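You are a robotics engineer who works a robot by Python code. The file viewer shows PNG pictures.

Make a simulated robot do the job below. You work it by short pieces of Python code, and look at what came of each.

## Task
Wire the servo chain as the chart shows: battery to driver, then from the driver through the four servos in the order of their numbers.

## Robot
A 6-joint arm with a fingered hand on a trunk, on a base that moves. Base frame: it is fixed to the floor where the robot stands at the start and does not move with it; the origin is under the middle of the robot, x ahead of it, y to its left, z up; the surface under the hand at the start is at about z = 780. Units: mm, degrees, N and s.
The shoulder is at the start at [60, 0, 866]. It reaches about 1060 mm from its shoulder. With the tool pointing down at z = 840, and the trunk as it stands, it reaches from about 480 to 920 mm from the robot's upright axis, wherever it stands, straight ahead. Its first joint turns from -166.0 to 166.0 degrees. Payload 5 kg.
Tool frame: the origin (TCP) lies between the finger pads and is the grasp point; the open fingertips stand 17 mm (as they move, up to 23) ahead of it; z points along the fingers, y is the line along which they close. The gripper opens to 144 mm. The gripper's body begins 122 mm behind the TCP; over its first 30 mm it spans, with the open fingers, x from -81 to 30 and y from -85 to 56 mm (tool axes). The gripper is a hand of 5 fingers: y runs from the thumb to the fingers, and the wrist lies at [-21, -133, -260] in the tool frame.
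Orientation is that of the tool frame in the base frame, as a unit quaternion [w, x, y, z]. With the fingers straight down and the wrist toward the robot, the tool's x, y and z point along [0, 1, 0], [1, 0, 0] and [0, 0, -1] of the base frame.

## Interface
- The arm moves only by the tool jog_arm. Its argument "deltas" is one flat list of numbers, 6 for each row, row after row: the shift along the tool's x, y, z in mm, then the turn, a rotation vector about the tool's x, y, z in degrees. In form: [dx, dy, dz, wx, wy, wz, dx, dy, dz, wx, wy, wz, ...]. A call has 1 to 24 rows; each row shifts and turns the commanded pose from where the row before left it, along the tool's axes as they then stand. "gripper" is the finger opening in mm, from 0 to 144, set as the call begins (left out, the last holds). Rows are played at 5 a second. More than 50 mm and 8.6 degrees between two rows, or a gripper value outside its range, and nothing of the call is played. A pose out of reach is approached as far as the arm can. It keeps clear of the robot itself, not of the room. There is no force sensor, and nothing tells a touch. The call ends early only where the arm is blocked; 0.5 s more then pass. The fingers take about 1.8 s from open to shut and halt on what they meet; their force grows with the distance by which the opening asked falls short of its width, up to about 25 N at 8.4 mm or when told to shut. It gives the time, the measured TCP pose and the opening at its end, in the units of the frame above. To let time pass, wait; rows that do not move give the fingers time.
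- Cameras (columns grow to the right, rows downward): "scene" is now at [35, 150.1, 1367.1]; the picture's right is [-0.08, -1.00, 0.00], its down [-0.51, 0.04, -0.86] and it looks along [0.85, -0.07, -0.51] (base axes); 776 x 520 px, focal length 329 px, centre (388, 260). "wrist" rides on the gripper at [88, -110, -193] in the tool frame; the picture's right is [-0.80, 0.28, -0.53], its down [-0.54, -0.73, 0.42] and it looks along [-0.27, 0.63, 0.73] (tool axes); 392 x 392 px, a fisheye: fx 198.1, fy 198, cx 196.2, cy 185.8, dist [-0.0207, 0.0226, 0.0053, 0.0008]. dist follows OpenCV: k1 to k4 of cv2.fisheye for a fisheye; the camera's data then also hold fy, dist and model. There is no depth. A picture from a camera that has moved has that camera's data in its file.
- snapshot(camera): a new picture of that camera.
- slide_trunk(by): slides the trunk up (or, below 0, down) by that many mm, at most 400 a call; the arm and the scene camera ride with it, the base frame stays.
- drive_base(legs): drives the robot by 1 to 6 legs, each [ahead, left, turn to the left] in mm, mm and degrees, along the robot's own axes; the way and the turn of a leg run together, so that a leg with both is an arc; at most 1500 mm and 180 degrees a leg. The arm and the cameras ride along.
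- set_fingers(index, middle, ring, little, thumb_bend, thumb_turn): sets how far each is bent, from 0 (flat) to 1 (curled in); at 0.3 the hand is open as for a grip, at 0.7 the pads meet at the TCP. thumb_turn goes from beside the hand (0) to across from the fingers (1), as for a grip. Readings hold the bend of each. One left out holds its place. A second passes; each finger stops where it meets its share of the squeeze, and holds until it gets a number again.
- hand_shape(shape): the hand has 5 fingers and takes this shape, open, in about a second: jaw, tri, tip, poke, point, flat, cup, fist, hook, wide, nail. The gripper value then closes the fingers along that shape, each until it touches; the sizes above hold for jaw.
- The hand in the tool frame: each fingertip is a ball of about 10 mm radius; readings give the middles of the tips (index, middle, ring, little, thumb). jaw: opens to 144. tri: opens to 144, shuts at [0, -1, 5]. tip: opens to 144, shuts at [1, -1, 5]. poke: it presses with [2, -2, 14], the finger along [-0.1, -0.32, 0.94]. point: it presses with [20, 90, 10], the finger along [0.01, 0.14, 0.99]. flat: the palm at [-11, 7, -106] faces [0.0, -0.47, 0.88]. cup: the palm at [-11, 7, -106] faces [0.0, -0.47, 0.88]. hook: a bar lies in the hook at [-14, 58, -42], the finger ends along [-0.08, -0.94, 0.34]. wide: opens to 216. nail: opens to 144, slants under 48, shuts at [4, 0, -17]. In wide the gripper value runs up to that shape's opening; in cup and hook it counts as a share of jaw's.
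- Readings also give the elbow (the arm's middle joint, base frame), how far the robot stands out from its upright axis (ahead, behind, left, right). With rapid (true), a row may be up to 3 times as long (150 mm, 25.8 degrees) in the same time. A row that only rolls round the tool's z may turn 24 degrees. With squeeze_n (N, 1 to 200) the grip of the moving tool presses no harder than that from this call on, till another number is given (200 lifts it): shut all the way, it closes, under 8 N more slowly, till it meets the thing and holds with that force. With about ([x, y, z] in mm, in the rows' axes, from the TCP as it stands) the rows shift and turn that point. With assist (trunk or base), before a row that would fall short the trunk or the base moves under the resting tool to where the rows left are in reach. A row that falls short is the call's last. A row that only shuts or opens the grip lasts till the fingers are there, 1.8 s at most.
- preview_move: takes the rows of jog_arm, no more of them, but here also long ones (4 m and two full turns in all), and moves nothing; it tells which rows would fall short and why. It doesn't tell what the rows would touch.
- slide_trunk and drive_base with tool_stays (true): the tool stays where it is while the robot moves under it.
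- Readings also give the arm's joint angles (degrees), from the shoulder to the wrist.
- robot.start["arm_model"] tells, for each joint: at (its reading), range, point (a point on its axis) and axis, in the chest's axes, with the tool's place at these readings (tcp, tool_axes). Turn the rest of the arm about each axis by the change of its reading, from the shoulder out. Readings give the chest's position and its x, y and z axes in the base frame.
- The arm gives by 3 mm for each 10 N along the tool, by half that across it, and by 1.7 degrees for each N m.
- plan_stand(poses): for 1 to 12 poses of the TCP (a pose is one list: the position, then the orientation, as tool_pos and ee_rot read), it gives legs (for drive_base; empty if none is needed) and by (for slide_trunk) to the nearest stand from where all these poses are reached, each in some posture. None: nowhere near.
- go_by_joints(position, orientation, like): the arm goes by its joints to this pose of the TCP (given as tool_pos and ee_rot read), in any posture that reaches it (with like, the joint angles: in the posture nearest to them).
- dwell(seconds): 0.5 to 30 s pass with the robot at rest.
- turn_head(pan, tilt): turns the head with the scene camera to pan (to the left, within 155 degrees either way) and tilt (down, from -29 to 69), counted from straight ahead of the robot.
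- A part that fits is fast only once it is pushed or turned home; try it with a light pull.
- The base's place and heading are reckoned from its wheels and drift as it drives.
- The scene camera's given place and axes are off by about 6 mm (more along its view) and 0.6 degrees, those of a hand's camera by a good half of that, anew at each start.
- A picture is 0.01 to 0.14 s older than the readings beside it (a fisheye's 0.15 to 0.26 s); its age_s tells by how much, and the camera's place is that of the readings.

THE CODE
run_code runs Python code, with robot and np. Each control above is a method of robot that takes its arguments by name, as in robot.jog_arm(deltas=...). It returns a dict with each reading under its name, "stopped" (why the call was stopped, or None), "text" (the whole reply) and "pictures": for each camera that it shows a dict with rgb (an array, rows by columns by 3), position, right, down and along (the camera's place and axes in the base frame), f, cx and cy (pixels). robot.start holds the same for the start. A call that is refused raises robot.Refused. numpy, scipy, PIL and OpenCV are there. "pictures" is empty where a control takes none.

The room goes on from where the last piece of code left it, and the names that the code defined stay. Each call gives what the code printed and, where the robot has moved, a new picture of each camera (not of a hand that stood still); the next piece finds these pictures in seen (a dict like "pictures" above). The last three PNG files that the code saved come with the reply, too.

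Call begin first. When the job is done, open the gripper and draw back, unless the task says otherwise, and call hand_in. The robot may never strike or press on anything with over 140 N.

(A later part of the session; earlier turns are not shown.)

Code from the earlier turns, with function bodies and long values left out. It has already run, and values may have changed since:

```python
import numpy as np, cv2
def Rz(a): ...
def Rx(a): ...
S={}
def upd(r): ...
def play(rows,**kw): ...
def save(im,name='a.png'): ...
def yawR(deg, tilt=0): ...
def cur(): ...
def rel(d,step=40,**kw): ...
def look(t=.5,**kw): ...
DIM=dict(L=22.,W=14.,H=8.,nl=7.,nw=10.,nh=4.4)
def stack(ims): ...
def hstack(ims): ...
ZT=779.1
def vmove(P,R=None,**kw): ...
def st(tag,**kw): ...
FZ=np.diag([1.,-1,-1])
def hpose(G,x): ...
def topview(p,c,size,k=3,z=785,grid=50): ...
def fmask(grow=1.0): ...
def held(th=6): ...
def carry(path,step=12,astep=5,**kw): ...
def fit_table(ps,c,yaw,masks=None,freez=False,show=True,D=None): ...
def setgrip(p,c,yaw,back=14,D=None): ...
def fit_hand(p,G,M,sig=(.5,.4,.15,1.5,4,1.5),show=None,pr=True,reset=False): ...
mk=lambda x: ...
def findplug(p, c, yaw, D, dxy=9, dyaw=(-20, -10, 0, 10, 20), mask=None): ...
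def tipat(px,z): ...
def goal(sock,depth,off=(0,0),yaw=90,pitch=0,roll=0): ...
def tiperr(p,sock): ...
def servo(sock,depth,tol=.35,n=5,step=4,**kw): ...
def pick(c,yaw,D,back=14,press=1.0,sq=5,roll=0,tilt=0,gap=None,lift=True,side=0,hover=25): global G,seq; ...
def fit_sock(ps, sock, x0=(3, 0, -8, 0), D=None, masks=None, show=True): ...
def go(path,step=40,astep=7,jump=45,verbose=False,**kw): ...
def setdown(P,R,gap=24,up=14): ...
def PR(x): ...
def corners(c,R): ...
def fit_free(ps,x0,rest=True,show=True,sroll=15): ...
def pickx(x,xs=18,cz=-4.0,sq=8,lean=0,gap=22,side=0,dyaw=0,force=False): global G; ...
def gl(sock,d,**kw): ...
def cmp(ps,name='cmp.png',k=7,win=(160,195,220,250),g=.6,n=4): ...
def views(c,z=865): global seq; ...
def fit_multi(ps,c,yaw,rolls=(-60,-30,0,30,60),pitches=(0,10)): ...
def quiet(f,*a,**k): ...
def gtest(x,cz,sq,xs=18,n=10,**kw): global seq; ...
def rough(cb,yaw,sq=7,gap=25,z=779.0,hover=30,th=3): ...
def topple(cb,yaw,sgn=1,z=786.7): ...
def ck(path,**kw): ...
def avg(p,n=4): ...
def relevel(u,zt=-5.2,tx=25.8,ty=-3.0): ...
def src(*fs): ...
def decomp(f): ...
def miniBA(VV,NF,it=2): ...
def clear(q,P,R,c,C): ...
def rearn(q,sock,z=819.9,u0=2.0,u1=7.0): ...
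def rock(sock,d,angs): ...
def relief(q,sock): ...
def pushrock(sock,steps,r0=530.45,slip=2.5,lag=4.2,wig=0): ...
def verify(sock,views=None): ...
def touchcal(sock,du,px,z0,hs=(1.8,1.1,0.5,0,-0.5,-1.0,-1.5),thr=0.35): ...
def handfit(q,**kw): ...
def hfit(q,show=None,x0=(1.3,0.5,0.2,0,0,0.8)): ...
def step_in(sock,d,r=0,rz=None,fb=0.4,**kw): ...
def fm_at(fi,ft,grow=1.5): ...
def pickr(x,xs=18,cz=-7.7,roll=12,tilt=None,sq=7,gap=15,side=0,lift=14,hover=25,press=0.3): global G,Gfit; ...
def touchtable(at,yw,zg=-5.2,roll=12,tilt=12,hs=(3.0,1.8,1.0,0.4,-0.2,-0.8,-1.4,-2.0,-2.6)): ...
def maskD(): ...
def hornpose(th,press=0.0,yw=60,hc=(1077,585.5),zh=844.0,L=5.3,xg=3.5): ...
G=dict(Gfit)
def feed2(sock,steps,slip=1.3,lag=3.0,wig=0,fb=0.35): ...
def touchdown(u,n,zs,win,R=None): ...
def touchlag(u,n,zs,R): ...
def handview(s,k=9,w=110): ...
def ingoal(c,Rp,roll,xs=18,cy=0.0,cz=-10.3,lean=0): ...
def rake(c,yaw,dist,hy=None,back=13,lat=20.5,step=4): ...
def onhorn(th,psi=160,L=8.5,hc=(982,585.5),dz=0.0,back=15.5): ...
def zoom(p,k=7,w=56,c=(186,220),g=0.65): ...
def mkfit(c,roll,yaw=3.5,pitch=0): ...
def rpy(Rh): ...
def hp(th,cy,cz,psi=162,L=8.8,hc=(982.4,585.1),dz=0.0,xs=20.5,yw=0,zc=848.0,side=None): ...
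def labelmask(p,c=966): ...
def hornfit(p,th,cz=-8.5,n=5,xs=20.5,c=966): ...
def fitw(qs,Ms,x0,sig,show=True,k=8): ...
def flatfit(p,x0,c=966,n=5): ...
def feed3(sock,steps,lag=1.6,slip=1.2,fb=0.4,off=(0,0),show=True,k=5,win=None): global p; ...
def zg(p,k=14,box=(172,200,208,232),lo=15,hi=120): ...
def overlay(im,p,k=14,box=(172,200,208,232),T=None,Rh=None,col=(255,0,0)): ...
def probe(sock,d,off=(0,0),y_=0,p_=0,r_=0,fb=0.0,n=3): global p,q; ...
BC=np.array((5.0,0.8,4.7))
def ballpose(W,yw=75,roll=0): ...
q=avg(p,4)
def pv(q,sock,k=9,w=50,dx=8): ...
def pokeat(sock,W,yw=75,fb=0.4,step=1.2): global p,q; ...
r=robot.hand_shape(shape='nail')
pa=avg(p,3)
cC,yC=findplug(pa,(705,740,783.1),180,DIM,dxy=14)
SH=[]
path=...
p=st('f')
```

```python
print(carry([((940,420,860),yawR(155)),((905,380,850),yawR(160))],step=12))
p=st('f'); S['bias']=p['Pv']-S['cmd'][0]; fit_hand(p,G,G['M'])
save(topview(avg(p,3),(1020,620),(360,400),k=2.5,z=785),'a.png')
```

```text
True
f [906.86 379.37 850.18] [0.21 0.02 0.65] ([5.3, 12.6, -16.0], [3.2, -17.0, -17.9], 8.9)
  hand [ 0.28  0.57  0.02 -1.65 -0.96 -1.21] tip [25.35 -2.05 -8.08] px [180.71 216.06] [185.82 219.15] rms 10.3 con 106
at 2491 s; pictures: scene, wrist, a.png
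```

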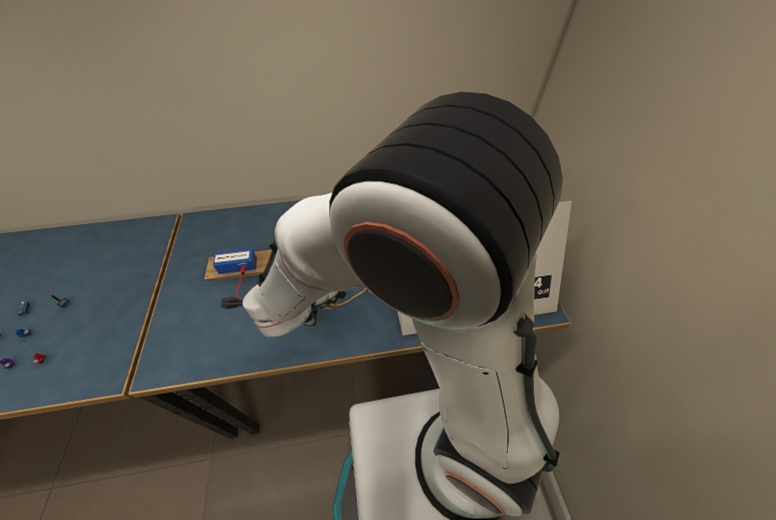

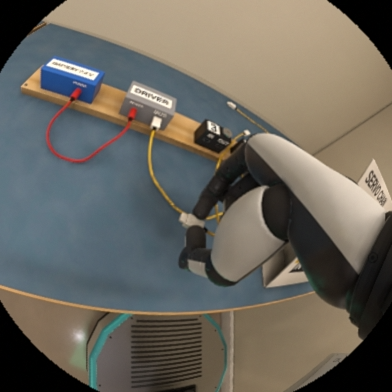

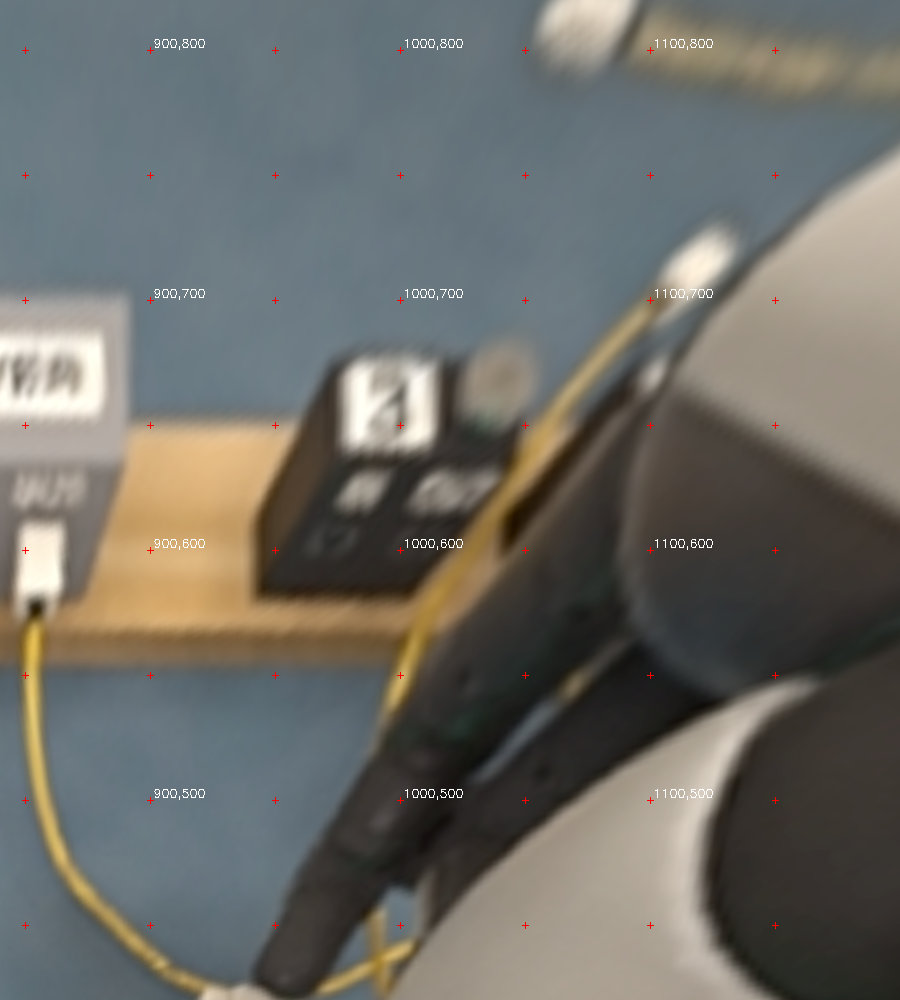

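```python
print(carry([((950,470,825),yawR(145))],step=12))
p=st('f'); S['bias']=p['Pv']-S['cmd'][0]; SH=[]; fit_hand(avg(p,4),G,G['M'],show=SH)
Gp=dict(G); c_,R_=hpose(G,G['x']); print(rpy(R_).round(1))
G['T']=tipat(G['px'],-8.0); G['R0']=G['R'].copy(); G['R']=FZ@Rz(1.0); print(G['T'])
P,R=goal('3O',-14)
print(carry([((975,490,835),yawR(110)),(P+(0,-8,10),R)],step=10))
p=st('pre'); S['bias']=p['Pv']-S['cmd'][0]
p=servo('3O',-4.5,tol=.35,n=4,step=2); ref=avg(p,4)
save(hstack([SH[0],overlay(zg(ref,k=12,hi=170),ref,k=12)]),'b.png')
```

```text
True
f [948.18 470.29 824.65] [0.19 0.12 0.64] ([5.3, 12.6, -16.0], [4.0, -17.5, -17.7], 9.0)
  hand [ 0.82  0.44  0.05 -0.06  0.16 -3.02] tip [25.81 -1.41 -7.71] px [180.4  215.49] [185.5  218.71] rms 7.5 con 86
[ 0.  -1.1  0.3]
[25.91044391 -1.57579656 -8.        ]
True
pre [980.93 519.97 817.76] [0.18 0.15 0.76] ([5.3, 12.6, -16.0], [4.0, -17.5, -17.7], 9.0)
depth -4.5 tip [ 0.44 -4.99 -0.45] rot [0.22 0.17 0.81] tries 3 nf 5 ([5.3, 12.6, -16.0], [3.2, -17.5, -18.6], 8.3)
at 2504 s; pictures: scene, wrist, b.png
```

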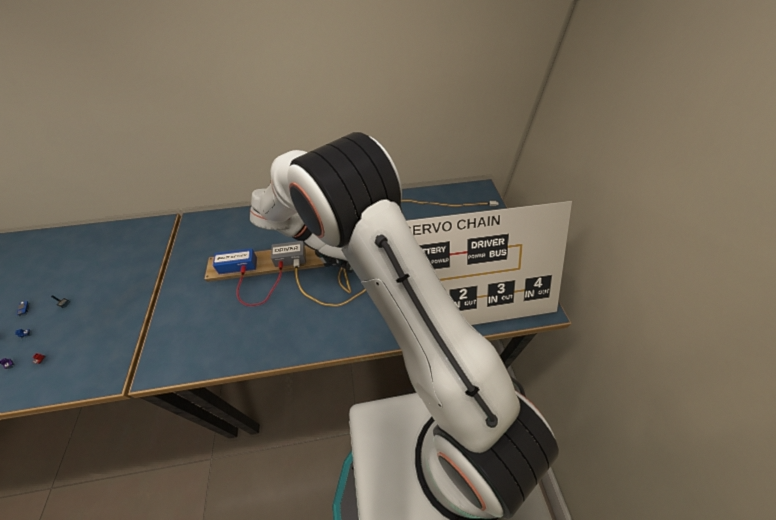

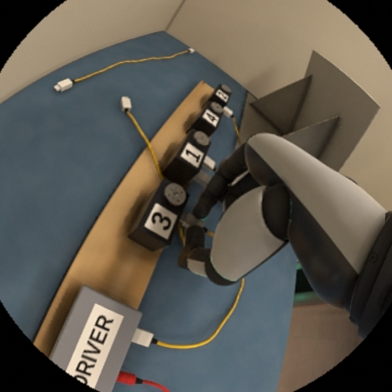

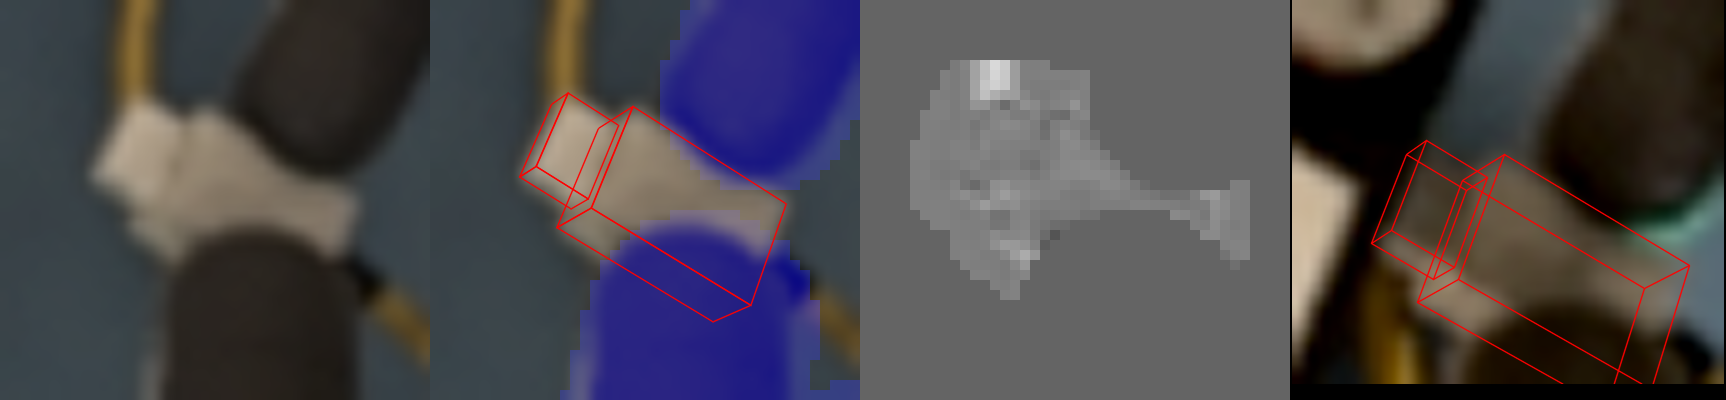

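```python
G['T']=tipat((180.7,215.9),-8.0); print(G['T'])
RZC=0.0
p=servo('3O',-3.0,tol=.3,n=4,step=1.5); ref=avg(p,4); ims=[overlay(zg(ref,k=9,hi=150),ref,k=9)]
for d in (-1.2,0.2,1.2,2.2):
    e=probe('3O',d,fb=0.35); ims.append(overlay(zg(q,k=9,hi=150),q,k=9))
    if d-e[1]>1.5: break
save(hstack(ims),'b.png')
```

```text
[25.40367312 -1.82425795 -8.        ]
depth -3.0 tip [-0.1  -3.27  0.19] rot [0.31 0.16 0.81] tries 1 nf 6 ([5.3, 12.6, -16.0], [3.2, -17.5, -18.6], 8.4)
(-1.2, (0, 0), 0, 0, 0) tip [-0.74 -1.18  0.18] rot [0.2 0.2 0.8] th [-0.1  -0.47] ix [ 0.02 -0.05] boot [-0.1  -0.13] gap 9.2
(0.2, (0, 0), 0, 0, 0) tip [-0.57 -0.21  0.38] rot [0.3 0.2 0.8] th [-0.06 -0.34] ix [0.03 0.05] boot [ 0.05 -0.04] gap 9.3
(1.2, (0, 0), 0, 0, 0) tip [-0.3   1.04  0.54] rot [0.3 0.2 0.8] th [-0.04 -0.24] ix [0.33 0.53] boot [ 0.37 -0.15] gap 9.3
(2.2, (0, 0), 0, 0, 0) tip [-0.14  1.38  0.04] rot [0.3 0.2 0.8] th [ 0.33 -0.13] ix [0.42 0.54] boot [ 0.28 -0.14] gap 8.7
at 2510 s; pictures: scene, wrist, b.png
```

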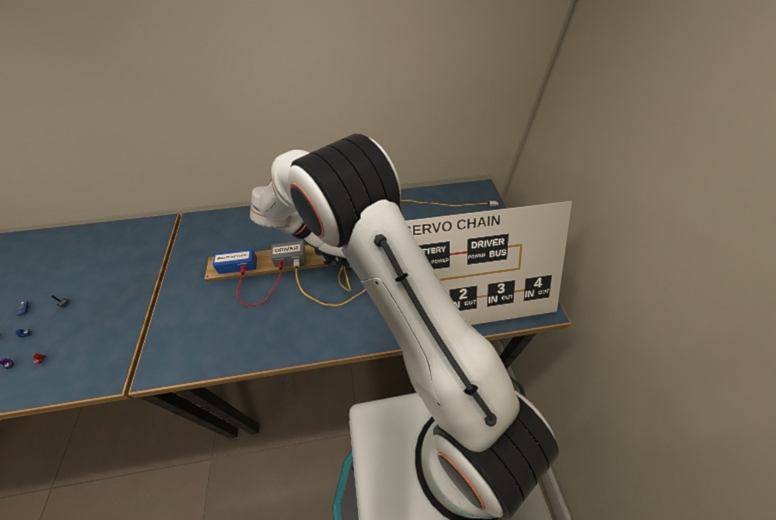

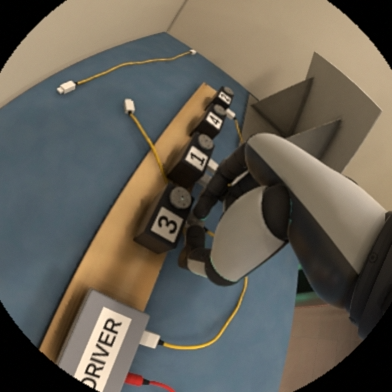

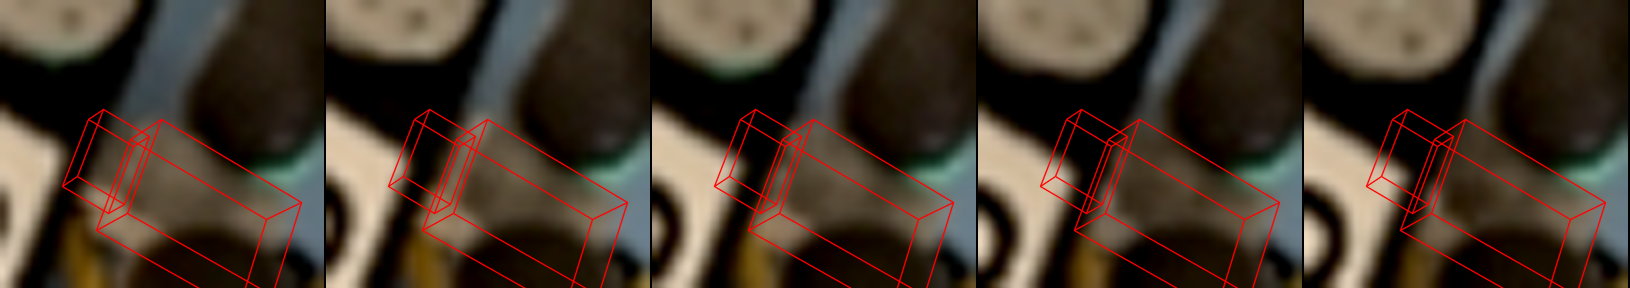

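```python
R0_=relief(ref,'3O')-tiperr(ref,'3O')[1]; print(R0_,relief(q,'3O')-R0_)
play([[0]*6],gripper=0,squeeze_n=12); ims=[]
for d,r_,p_ in ((3.0,1.5,0),(3.8,-1.5,0),(4.6,1.5,1),(5.4,-1.5,1)):
    e=probe('3O',d,r_=r_,p_=p_,fb=0.2); rd=relief(q,'3O')-R0_; print('   depth',round(rd,2)); ims.append(overlay(zg(q,k=9,hi=150,box=(176,200,216,236)),q,k=9,box=(176,200,216,236)))
    if d-e[1]>2.8 or e[1]-rd>1.8: break
save(hstack(ims),'b.png')
```

```text
529.4599199143911 1.6025800856089063
(3.0, (0, 0), 0, 0, 1.5) tip [-0.21  2.26  0.02] rot [0.1 0.2 0.9] th [ 0.21 -0.12] ix [0.64 0.54] boot [ 0.36 -0.04] gap 7.9
   depth 2.23
(3.8, (0, 0), 0, 0, -1.5) tip [0.17 3.21 0.37] rot [0.  0.4 0.4] th [0.73 0.04] ix [0.66 0.77] boot [0.7  0.12] gap 7.8
   depth 2.6
(4.6, (0, 0), 0, 1, 1.5) tip [-0.02  3.68  0.79] rot [ 0.4 -0.1  0.3] th [ 0.91 -0.01] ix [1.23 0.4 ] boot [0.72 0.05] gap 8.0
   depth 2.85
(5.4, (0, 0), 0, 1, -1.5) tip [-0.24  4.35  0.7 ] rot [0.6 0.3 0.5] th [1.11 0.12] ix [-6.64  2.5 ] boot [1.11 0.48] gap 8.0
   depth 3.23
at 2516 s; pictures: scene, wrist, b.png
```

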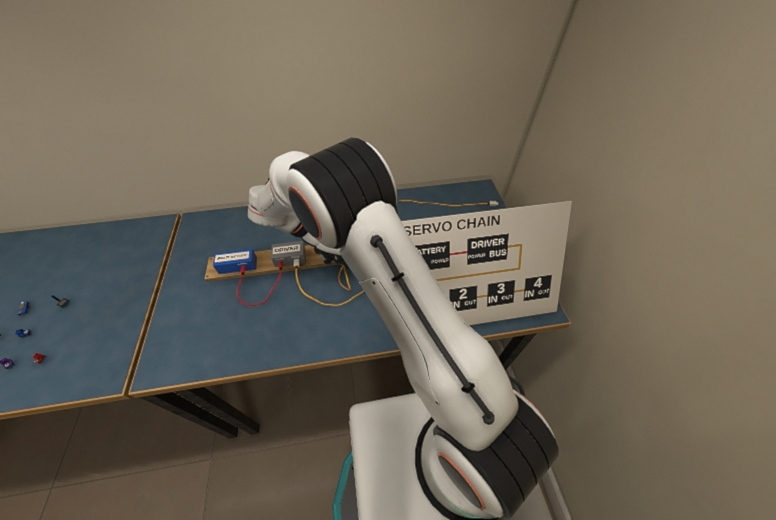

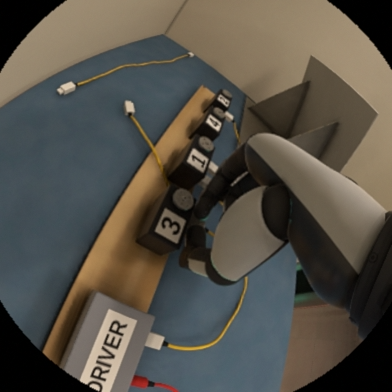

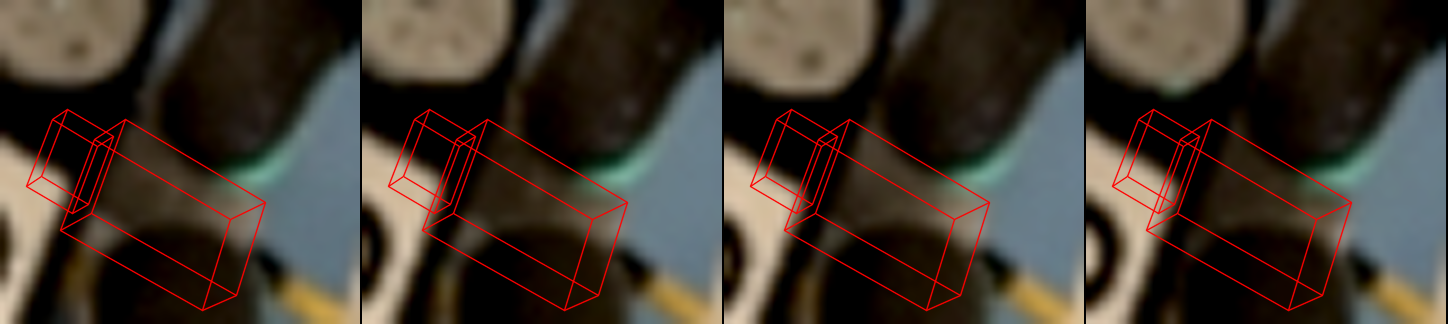

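```python
play([[0]*6],gripper=0,squeeze_n=20); ims=[]
for d,r_,p_ in ((6.3,1.5,0),(7.1,-1.5,0),(7.9,1.5,0.5),(8.7,-1.5,0),(9.5,1.5,0),(10.3,-1,0)):
    e=probe('3O',d,r_=r_,p_=p_,fb=0.2); rd=relief(q,'3O')-R0_; print('   depth',round(rd,2)); ims.append(overlay(zg(q,k=7,hi=150,box=(176,200,216,236)),q,k=7,box=(176,200,216,236)))
    if d-e[1]>3.2 or e[1]-rd>2.3 or e[1]>8.8: break
save(hstack(ims),'b.png')
```

```text
(6.3, (0, 0), 0, 0, 1.5) tip [-0.37  4.95  0.28] rot [0.3 0.1 0.4] th [ 1.49 -0.07] ix [-6.57  4.07] boot [0.5  0.18] gap 6.9
   depth 4.73
(7.1, (0, 0), 0, 0, -1.5) tip [-0.04  5.31  0.06] rot [0.2 0.3 0.5] th [ 1.73 -0.06] ix [-6.87  4.58] boot [0.89 0.58] gap 6.9
   depth 4.48
(7.9, (0, 0), 0, 0.5, 1.5) tip [0.06 5.54 0.06] rot [ 0.4 -0.2  0.4] th [ 1.85 -0.05] ix [-6.53  5.44] boot [1.   0.35] gap 6.9
   depth 4.85
(8.7, (0, 0), 0, 0, -1.5) tip [-0.02  7.    0.61] rot [0.4 0.  0.7] th [-2.24 -1.58] ix [-6.38  6.  ] boot [0.71 0.24] gap 6.9
   depth 6.23
(9.5, (0, 0), 0, 0, 1.5) tip [-0.01  8.51  0.37] rot [0.6 0.2 0.5] th [-0.7  -0.68] ix [-5.4  7.5] boot [0.69 0.41] gap 6.9
   depth 8.48
(10.3, (0, 0), 0, 0, -1) tip [-0.39  8.65  0.08] rot [0.3 0.3 0.3] th [-0.16 -0.98] ix [-4.    6.23] boot [0.61 0.49] gap 6.9
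   depth 9.23
at 2525 s; pictures: scene, wrist, b.png
```

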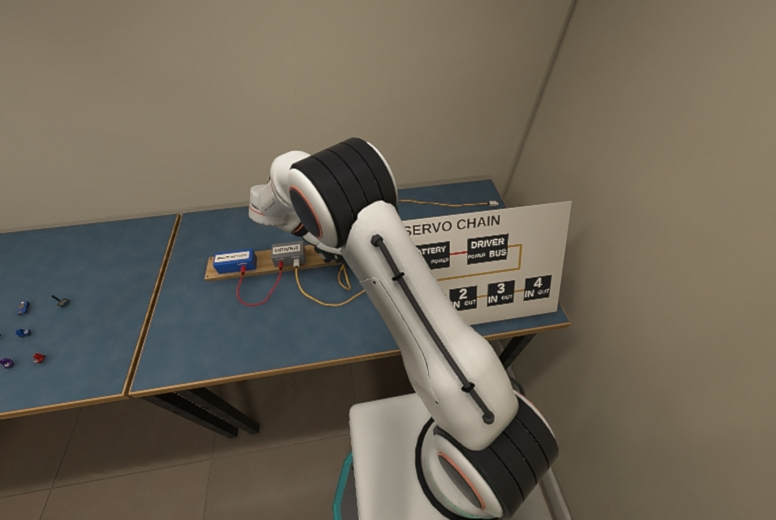

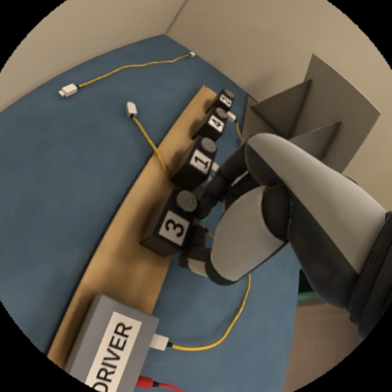

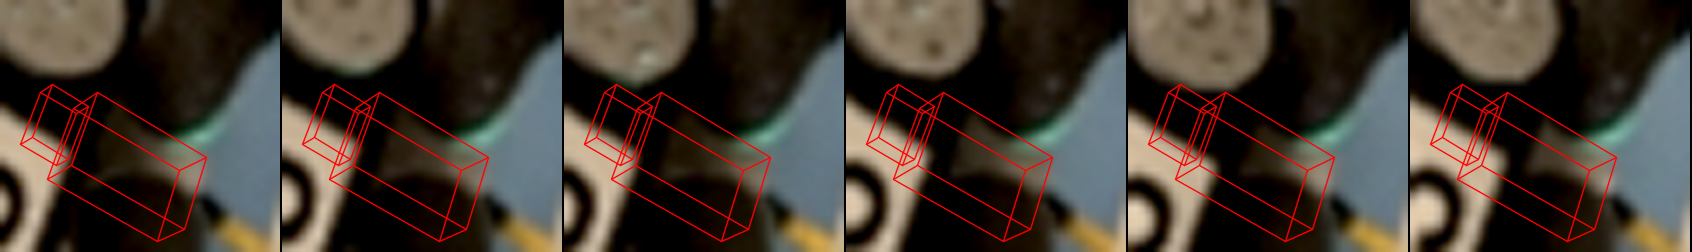

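```python
vmove(*goal('3O',8.2),step=1); play([[0]*6],gripper=0,squeeze_n=6)
play([[0]*6],gripper=17); p=st('open'); rel((0,-1,4),step=1.5); p=st('up4'); rel((0,-1,16),step=4); rel((0,0,45),step=15)
p=st('up'); S['bias']=p['Pv']-S['cmd'][0]
x,ps=verify('3O'); 
for s__ in ('1I',): fit_sock(ps,s__,x0=(7,0,0,0),masks=[fmask(2)]*3,show=False)
save(topview(avg(p,2),(1020,560),(260,240),k=3,z=800),'b.png')
```

```text
open [982.71 552.09 806.56] [0.41 0.23 0.44] ([4.4, 16.9, -16.0], [3.6, -23.3, -17.9], 16.3)
up4 [982.26 550.78 810.24] [0.48 0.2  0.43] ([4.3, 19.1, -14.8], [4.9, -20.5, -16.5], 17.4)
up [983.54 549.75 871.98] [0.36 0.22 0.43] ([4.3, 19.1, -14.8], [4.9, -20.5, -16.5], 17.4)
v [1043.2   600.27  885.86] [0.07 0.15 0.56] ([4.3, 19.1, -14.8], [4.9, -20.5, -16.5], 17.4)
v [1027.59  600.    885.75] [ 0.06 -0.06  0.53] ([4.3, 19.1, -14.8], [4.9, -20.5, -16.5], 17.4)
v [1090.99  591.09  885.1 ] [ 0.39 -0.05  0.42] ([4.3, 19.1, -14.8], [4.9, -20.5, -16.5], 17.4)
3O depth 6.88 yaw -0.8 pitch 0.9 roll 1.1 off -0.02 -0.09
1I depth 6.51 yaw -1.2 pitch 14.5 roll 1.1 off -0.71 -0.02
at 2539 s; pictures: scene, wrist, f.png, a.png, b.png
```

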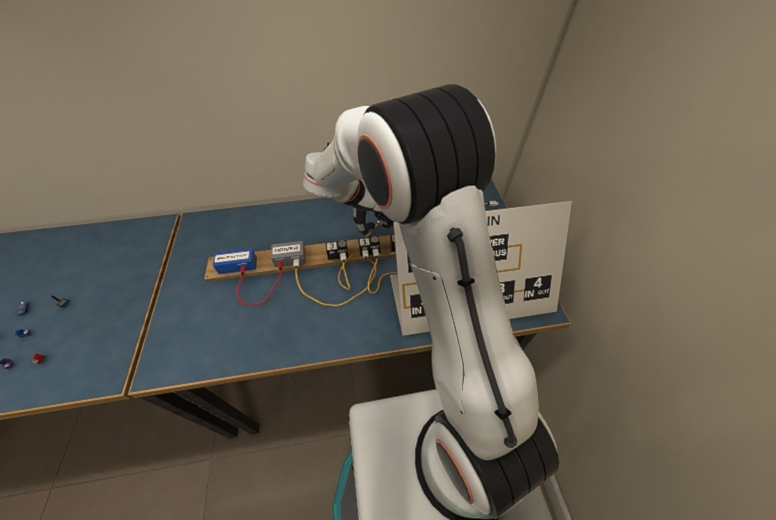

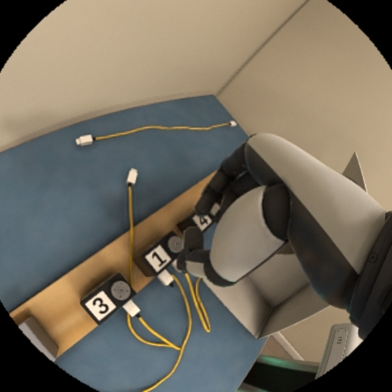

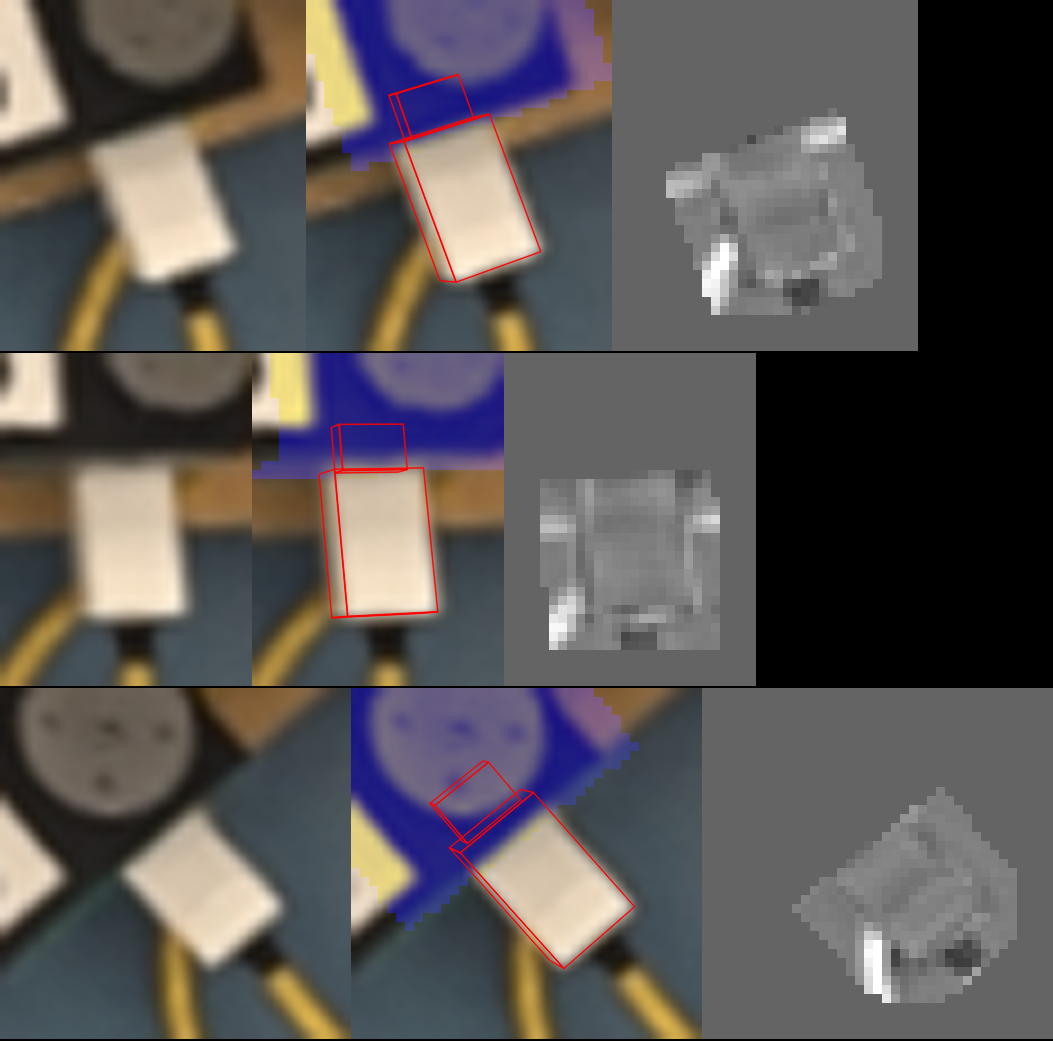

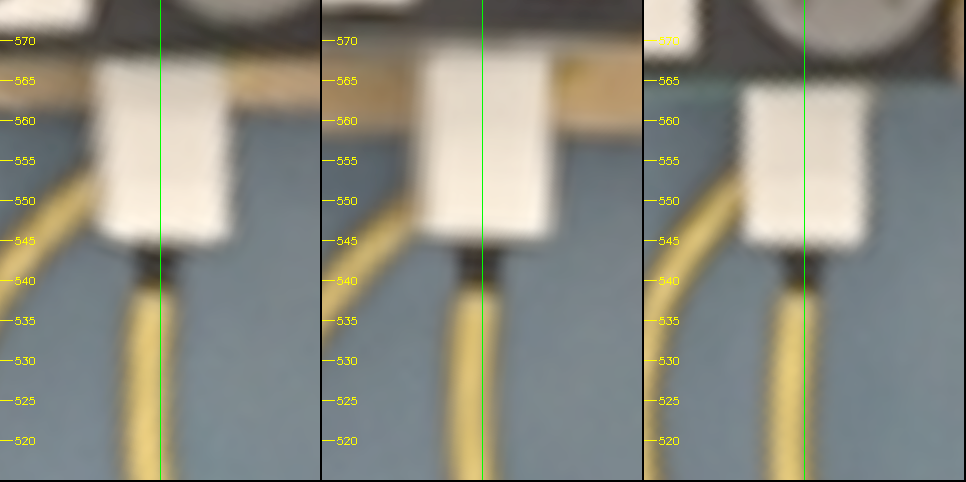

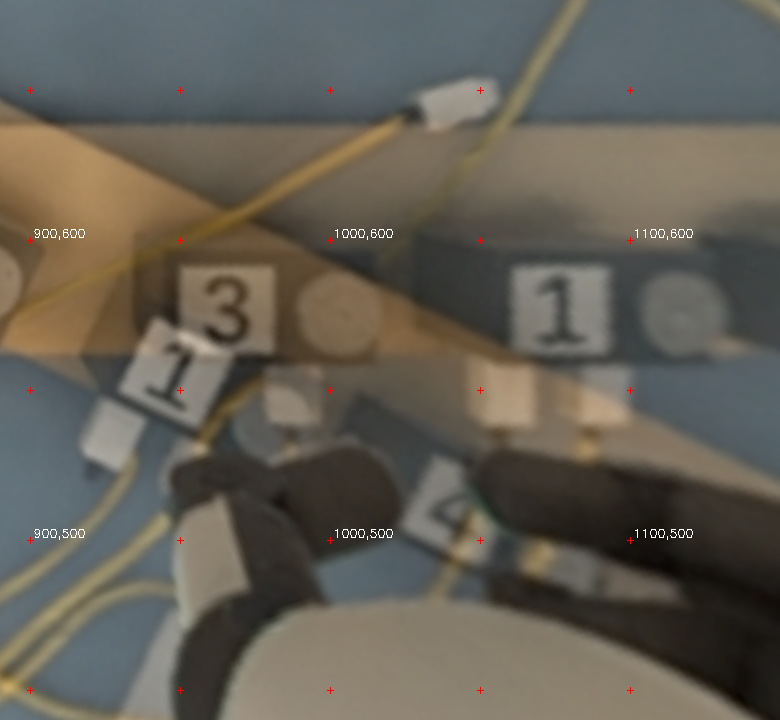

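```python
print(go([(np.array((1130,740,900))-S['bias'],yawR(160))],step=30))
r=robot.hand_shape(shape='poke'); upd(r)
p=st('v'); print(p['nf']); S['bias']=p['Pv']-S['cmd'][0]; pa=avg(p,3)
cD,yD=findplug(pa,(1067,817,783.1),172,DIM,dxy=12)
save(topview(pa,(1100,760),(260,220),k=3.5,z=783),'a.png')
for yw,rl in ((165,-30),(150,-30),(165,-25)):
    R=yawR(yw)@Rx(rl); W=np.array((1083,836,792.0)); P=W-R@BC
    print(yw,rl,ck([(P+(0,-30,50)-S['bias'],R),(P-S['bias'],R),(P+(0,-50,0)-S['bias'],R)]))
```

```text
True
v [1129.74  741.    899.99] [0.31 0.03 0.63] ([2.4, 0.8, 4.4], [8.7, -3.8, -58.7], 0.1)
3
coarse [   0.95 1067.    817.5   172.  ]
fit [1067.16  817.75  783.1   169.32] rms 4.9
165 -30 (False, ['[1089.  799.  842.] q [ -10.   49.   95. -149.   43.  143.] err 0.0 jump 44', '  [1089.  829.  792.] q [ -10.   58.   86. -149.   42.  144.] err 0.0 jump 9', '  [1089.  779.  792.] q [ -11.   53.   97. -155.   48.  148.] err 0.0 jump 11', "  {'table': (38, 'palm'), 'board': (9, 'palm'), 'wall': (1, 'knuckles'), 'rwall': (327, 'upper'), 'chart': (0, 'fore')} False"])
150 -30 (True, ['[1087.  798.  842.] q [ -16.   52.   88. -123.   53.  125.] err 0.0 jump 42', '  [1087.  828.  792.] q [ -15.   62.   78. -124.   52.  125.] err 0.0 jump 10', '  [1087.  778.  792.] q [ -17.   56.   90. -129.   56.  132.] err 0.0 jump 12', "  {'table': (38, 'palm'), 'board': (14, 'palm'), 'wall': (7, 'knuckles'), 'rwall': (327, 'upper'), 'chart': (50, 'fore')} True"])
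165 -25 (False, ['[1089.  800.  842.] q [ -10.   48.   93. -139.   34.  138.] err 0.0 jump 40', '  [1089.  830.  792.] q [  -9.   57.   84. -140.   34.  139.] err 0.0 jump 9', '  [1089.  780.  792.] q [ -10.   52.   95. -147.   40.  145.] err 0.0 jump 11', "  {'table': (42, 'knuckles'), 'board': (25, 'palm'), 'wall': (-5, 'knuckles'), 'rwall': (327, 'upper'), 'chart': (9, 'fore')} False"])
at 2543 s; pictures: scene, wrist, a.png
```

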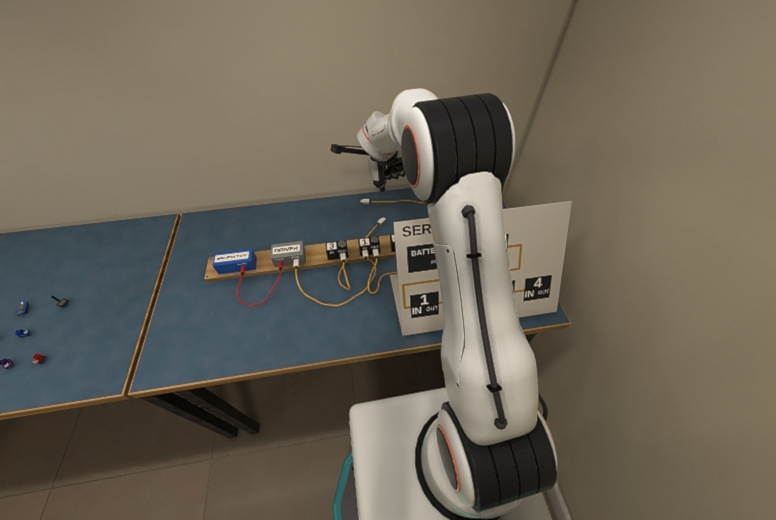

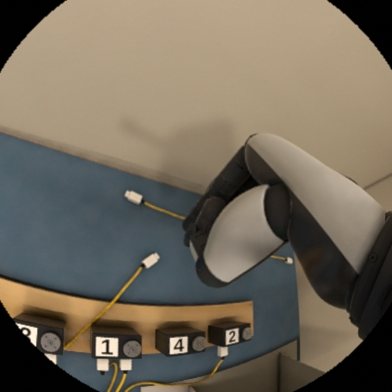

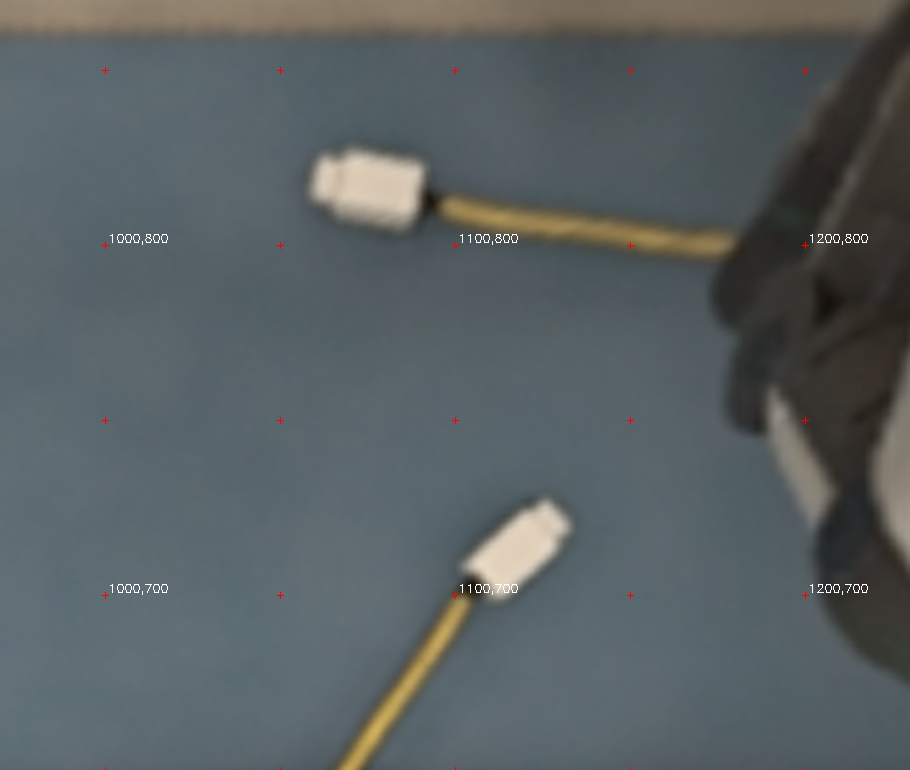

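```python
a=np.radians(yD); ax=np.array((np.cos(a),np.sin(a),0)); rt=np.array((np.sin(a),-np.cos(a),0))
R=yawR(150)@Rx(-32); W=np.array((cD[0],cD[1],0))-16*ax+20*rt+(0,0,ZT+13.0); P=W-R@BC; print(W)
print(go([(P+(0,-25,60)-S['bias'],yawR(150)@Rx(-16)),(P+(0,-8,30)-S['bias'],R)],step=15,astep=5))
p=st('hov'); print(p['nf']); S['bias']=p['Pv']-S['cmd'][0]
vmove(P+(0,0,12),R,step=4); p=st('pre'); print(p['nf'],(p['Pv']-P).round(1)); ims=[topview(p,(1080,800),(90,110),k=3.5,z=785)]
vmove(P,R,step=3); p=st('down'); print('err',(p['Pv']-P).round(1)); ims.append(topview(p,(1080,800),(90,110),k=3.5,z=785))
if p['Pv'][2]-P[2]<2.5:
    for k in range(3):
        rel(-15*rt,step=4); p=st('rake'); ims.append(topview(p,(1080,800),(90,110),k=3.5,z=785))
save(hstack(ims),'a.png')
```

```text
[1086.58648646  834.43982159  792.1       ]
!! off [-4.7  2.3  4.4] None
!! off [-3.9  2.3  4.1] None
True
hov [1087.46  821.18  826.28] [ 0.51 -0.06  0.6 ] ([2.7, 0.4, 4.2], [8.4, -4.4, -57.1], 0.1)
1
!! off [-3.1  2.3  4.9] None
pre [1089.21  827.82  806.85] [ 0.4  -0.    0.52] ([2.7, 0.4, 4.2], [8.4, -4.4, -57.1], 0.1)
0 [-0.1 -1.4 11.2]
!! off [-3.2  2.9  6. ] None
down [1090.07  828.37  797.68] [0.39 0.05 0.5 ] ([2.7, 0.4, 4.2], [8.4, -4.4, -57.1], 0.1)
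err [ 0.7 -0.8  2. ]
!! off [-3.3  2.1  5.2] None
rake [1087.95  813.19  795.88] [0.46 0.1  0.53] ([2.7, 0.4, 4.2], [8.4, -4.4, -57.1], 0.1)
!! off [-3.4  1.9  6.2] None
rake [1083.73  800.21  796.44] [0.49 0.1  0.54] ([2.7, 0.4, 4.2], [8.4, -4.4, -57.1], 0.1)
rake [1081.86  784.41  795.36] [0.42 0.01 0.53] ([2.7, 0.4, 4.2], [8.4, -4.4, -57.1], 0.1)
at 2555 s; pictures: scene, wrist, a.png
```

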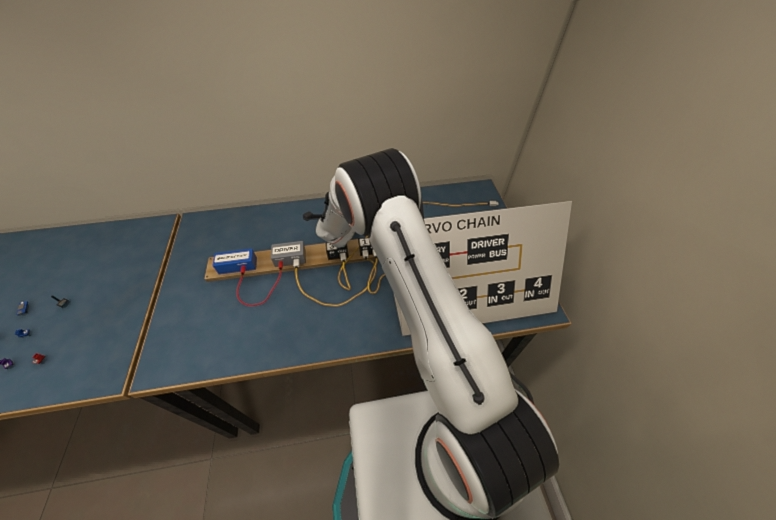

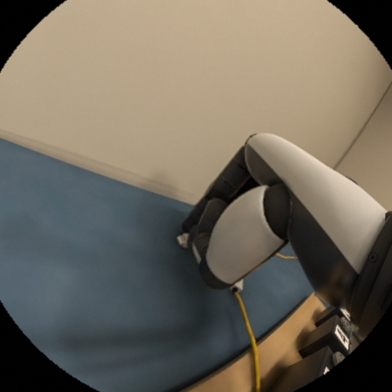

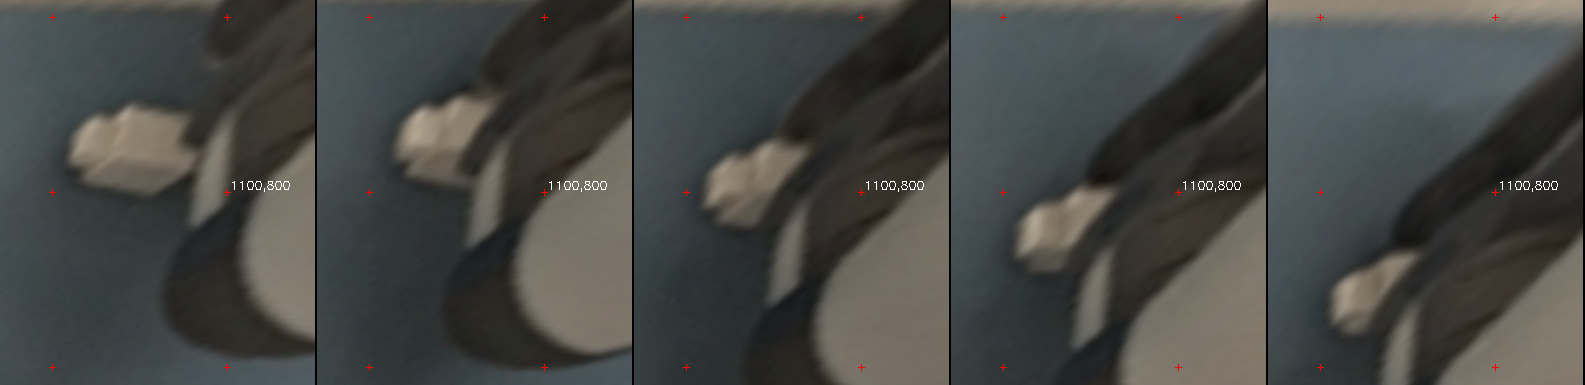

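```python
rel((1,4,0),step=3); rel((0,0,25),step=6)
print(go([(np.array((1095,760,860))-S['bias'],yawR(152)@Rx(-14)),(np.array((1120,740,870))-S['bias'],yawR(160))],step=20,astep=5))
r=robot.hand_shape(shape='nail'); upd(r); play([[0]*6],gripper=23,squeeze_n=200)
p=st('v'); print(p['nf']); S['bias']=p['Pv']-S['cmd'][0]; pa=avg(p,3)
cD,yD=findplug(pa,(1063,772,783.1),180,DIM,dxy=12)
save(topview(pa,(1100,750),(260,220),k=3.5,z=783),'a.png')
R=yawR(yD); P=cD-R@np.array((18,-1,-8.3)); print(ck([(P+(0,0,25)-S['bias'],R),(P-S['bias'],R)]))
```

```text
!! off [-3.6  1.4  5.2] None
!! off [-3.9  1.8  4.3] None
!! off [-4.3  1.   4.9] None
!! off [-4.4  2.3  4.3] None
True
v [1120.47  741.03  869.87] [0.6  0.35 0.48] ([4.5, 22.1, -15.8], [2.7, -22.9, -17.5], 23.3)
3
coarse [   0.96 1065.    773.5   190.  ]
fit [1065.04  774.26  783.1   186.22] rms 4.5
(False, ['[1086.  774.  795.] q [ -2.  52.  78.   5.  15. -16.] err 0.0 jump 32', '  [1086.  774.  770.] q [ -2.  55.  77.   8.  13. -17.] err 0.0 jump 3', "  {'table': (18, 'knuckles'), 'board': (84, 'palm'), 'wall': (4, 'knuckles'), 'rwall': (327, 'upper'), 'chart': (63, 'fore')} False"])
at 2563 s; pictures: scene, wrist, a.png
```

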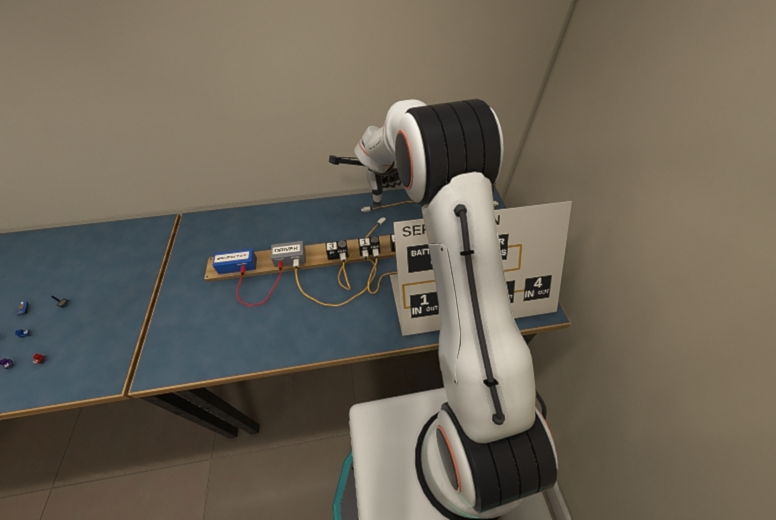

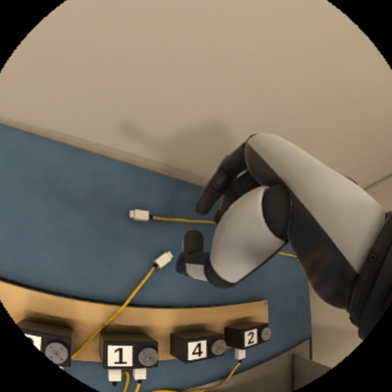

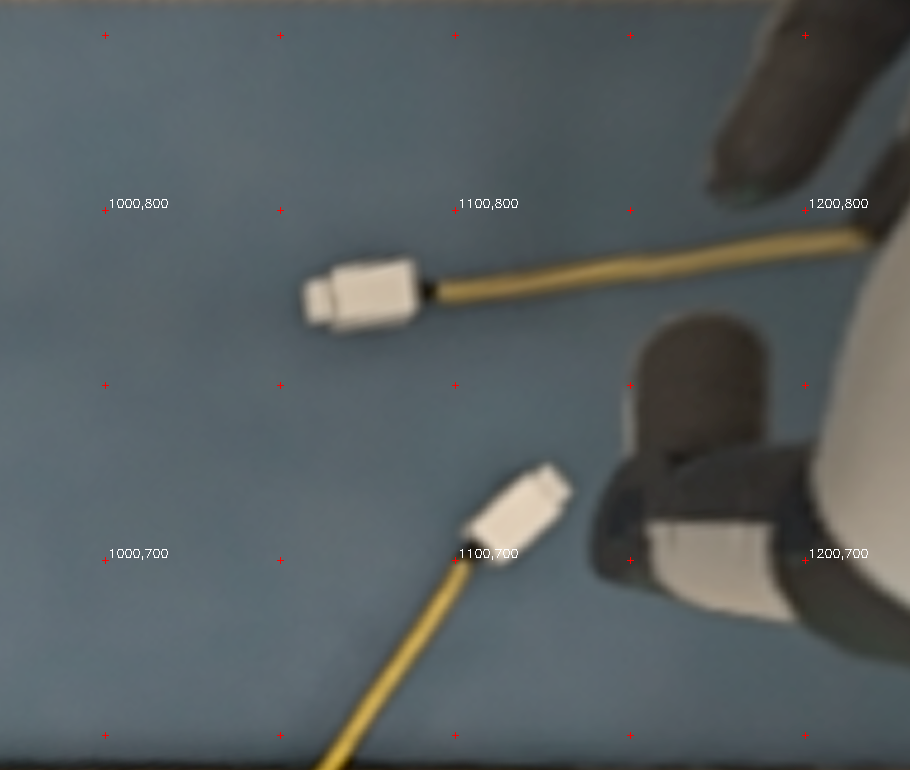

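```python
print(go([(np.array((1092,768,830))-S['bias'],yawR(178))],step=20,astep=4))
p=st('v'); print(p['nf']); S['bias']=p['Pv']-S['cmd'][0]
SH=[]; seq=[]; S['th']=5
print(pick(cD,181,DIM,back=13.3,press=0.7,sq=6,gap=23)); print([s_['nf'] for s_ in seq])
save(stack(SH[-2:]),'f.png'); print(G['c'],G['x'],G['tip'],G['px'])
```

```text
True
v [1093.16  768.27  828.77] [0.3  0.07 0.46] ([4.5, 22.1, -15.8], [2.7, -22.9, -17.5], 23.3)
1
  {'table': (23, 'knuckles'), 'board': (88, 'palm'), 'wall': (4, 'knuckles'), 'rwall': (327, 'upper'), 'chart': (65, 'fore')} False
None
[]
Traceback (most recent call last):
  File "code364", line 6, in <module>
    save(stack(SH[-2:]),'f.png'); print(G['c'],G['x'],G['tip'],G['px'])
         ~~~~~^^^^^^^^^
ValueError: max() iterable argument is empty
at 2566 s; pictures: scene, wrist
```

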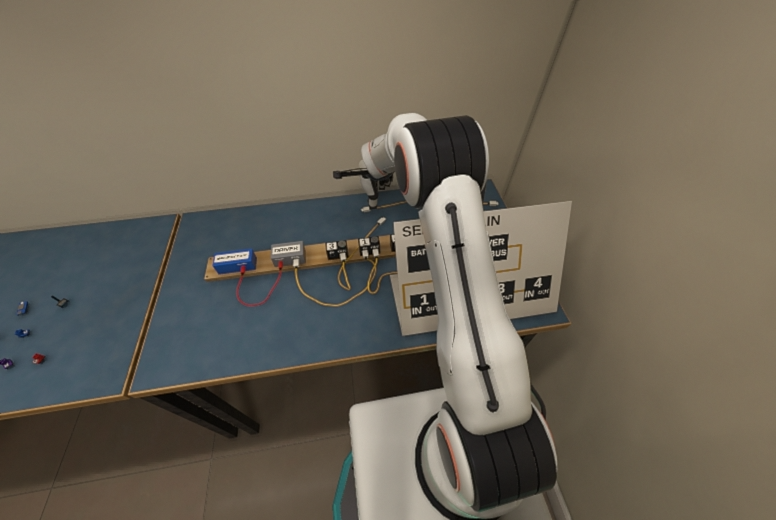

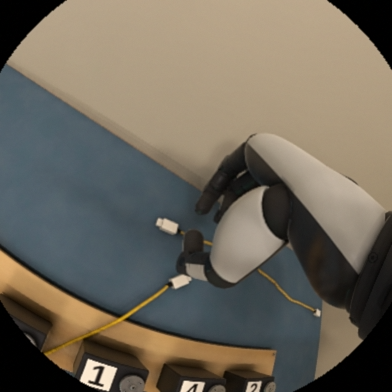

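```python
def pickm(c,yaw,xs=18.3,gap=23,sq=6,hy=None,press=0.7,lift=True):
    global G,p,SH
    SH=[]
    def pose_(c,yaw):
        R=yawR(hy if hy is not None else yaw-1.5); a=np.radians(yaw); K=np.array((c[0],c[1],783.1))-(xs-4.5)*np.array((np.cos(a),np.sin(a),0))
        return K-R@np.array((4.5,-1.0,-7.8)),R
    P,R=pose_(c,yaw)
    vmove(P+(0,0,25),R,step=10,astep=4,gripper=gap,squeeze_n=200); p=look(); S['bias']=p['Pv']-S['cmd'][0]
    vmove(P+(0,0,10),R,step=5); p=st('pre'); S['bias']=p['Pv']-S['cmd'][0]; print('nf',p['nf'])
    c,yaw=fit_table([p],c,yaw,[fmask(2)],D=DIM,show=SH); P,R=pose_(c,yaw)
    vmove(P+(0,0,3),R,step=3); z0=cur()[0][2]-S['cmd'][0][2]
    for dz in (1.5,0.3,-0.7,-1.7,-2.7):
        vmove(P+(0,0,dz),R,step=1.5); p=look(); lag=cur()[0][2]-S['cmd'][0][2]-z0; print(dz,(p['Pv']-P).round(2),'lag %.2f'%lag,p['nf'])
        if dz<=-press+0.01 and lag>0.9: break
    c,yaw=fit_table([p],c,yaw,[fmask(2)],D=DIM,show=False); print('before shut',(p['Rv'].T@(c-p['Pv'])).round(2))
    play([[0]*6],gripper=0,squeeze_n=sq); p=st('shut')
    c,yaw=fit_table([p],c,yaw,[fmask(1.5)],D=DIM,show=SH)
    G=setgrip(p,c,yaw,13,DIM); G['M']=fmask(1.8); print('grip',G['c'].round(2),rpy(G['R']).round(1)); fit_hand(p,G,G['M'])
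    if lift:
        rel((0,0,4),step=2); rel((0,0,12),step=4); p=st('up'); fit_hand(avg(p,3),G,G['M'],show=SH)
    save(stack(SH[-2:]),'f.png'); return held(5)
print(pickm(cD,yD))
```

```text
!! off [-3.4  2.1  4.9] None
pre [1083.68  777.58  785.61] [0.35 0.01 0.19] ([4.5, 22.1, -15.8], [2.7, -22.9, -17.5], 23.3)
nf 0
fit [1066.13  771.98  783.1   186.15] rms 4.3
!! off [-4.8  3.4  3.5] None
!! off [-3.6  3.5  3.4] None
1.5 [-0.98  0.07  1.63] lag 0.00 0
!! off [-4.6  3.5  3.5] None
0.3 [-2.6   0.55  0.88] lag 0.10 0
!! off [-4.4  3.2  4.4] None
-0.7 [-2.23  0.28  0.78] lag 1.10 0
fit [1065.49  772.56  783.1   186.3 ] rms 4.9
before shut [16.69 -1.08 -7.04]
shut [1082.11  775.    775.99] [ 0.31 -0.04  0.24] ([4.7, 14.0, -15.9], [2.6, -16.7, -17.6], 10.2)
fit [1065.15  773.29  783.1   186.85] rms 6.7
grip [17.03 -0.22 -7.14] [-0.3  2.  -0.1]
  hand [ 0.13 -0.02  0.1  -0.29  2.4  -0.92] tip [23.98 -0.1  -6.4 ] px [181.58 215.72] [186.8  218.65] rms 6.0 con 134
!! off [-4.7  2.3  5.5] None
!! off [-3.3  2.8  4.4] None
up [1082.89  773.99  791.7 ] [0.44 0.08 0.27] ([4.7, 14.0, -15.9], [2.6, -16.7, -17.6], 10.1)
  hand [ 0.3   0.13  0.11 -0.88  1.83 -1.31] tip [24.19 -0.08 -6.62] px [181.53 215.55] [186.71 218.54] rms 5.3 con 125
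True
at 2577 s; pictures: scene, wrist, f.png
```

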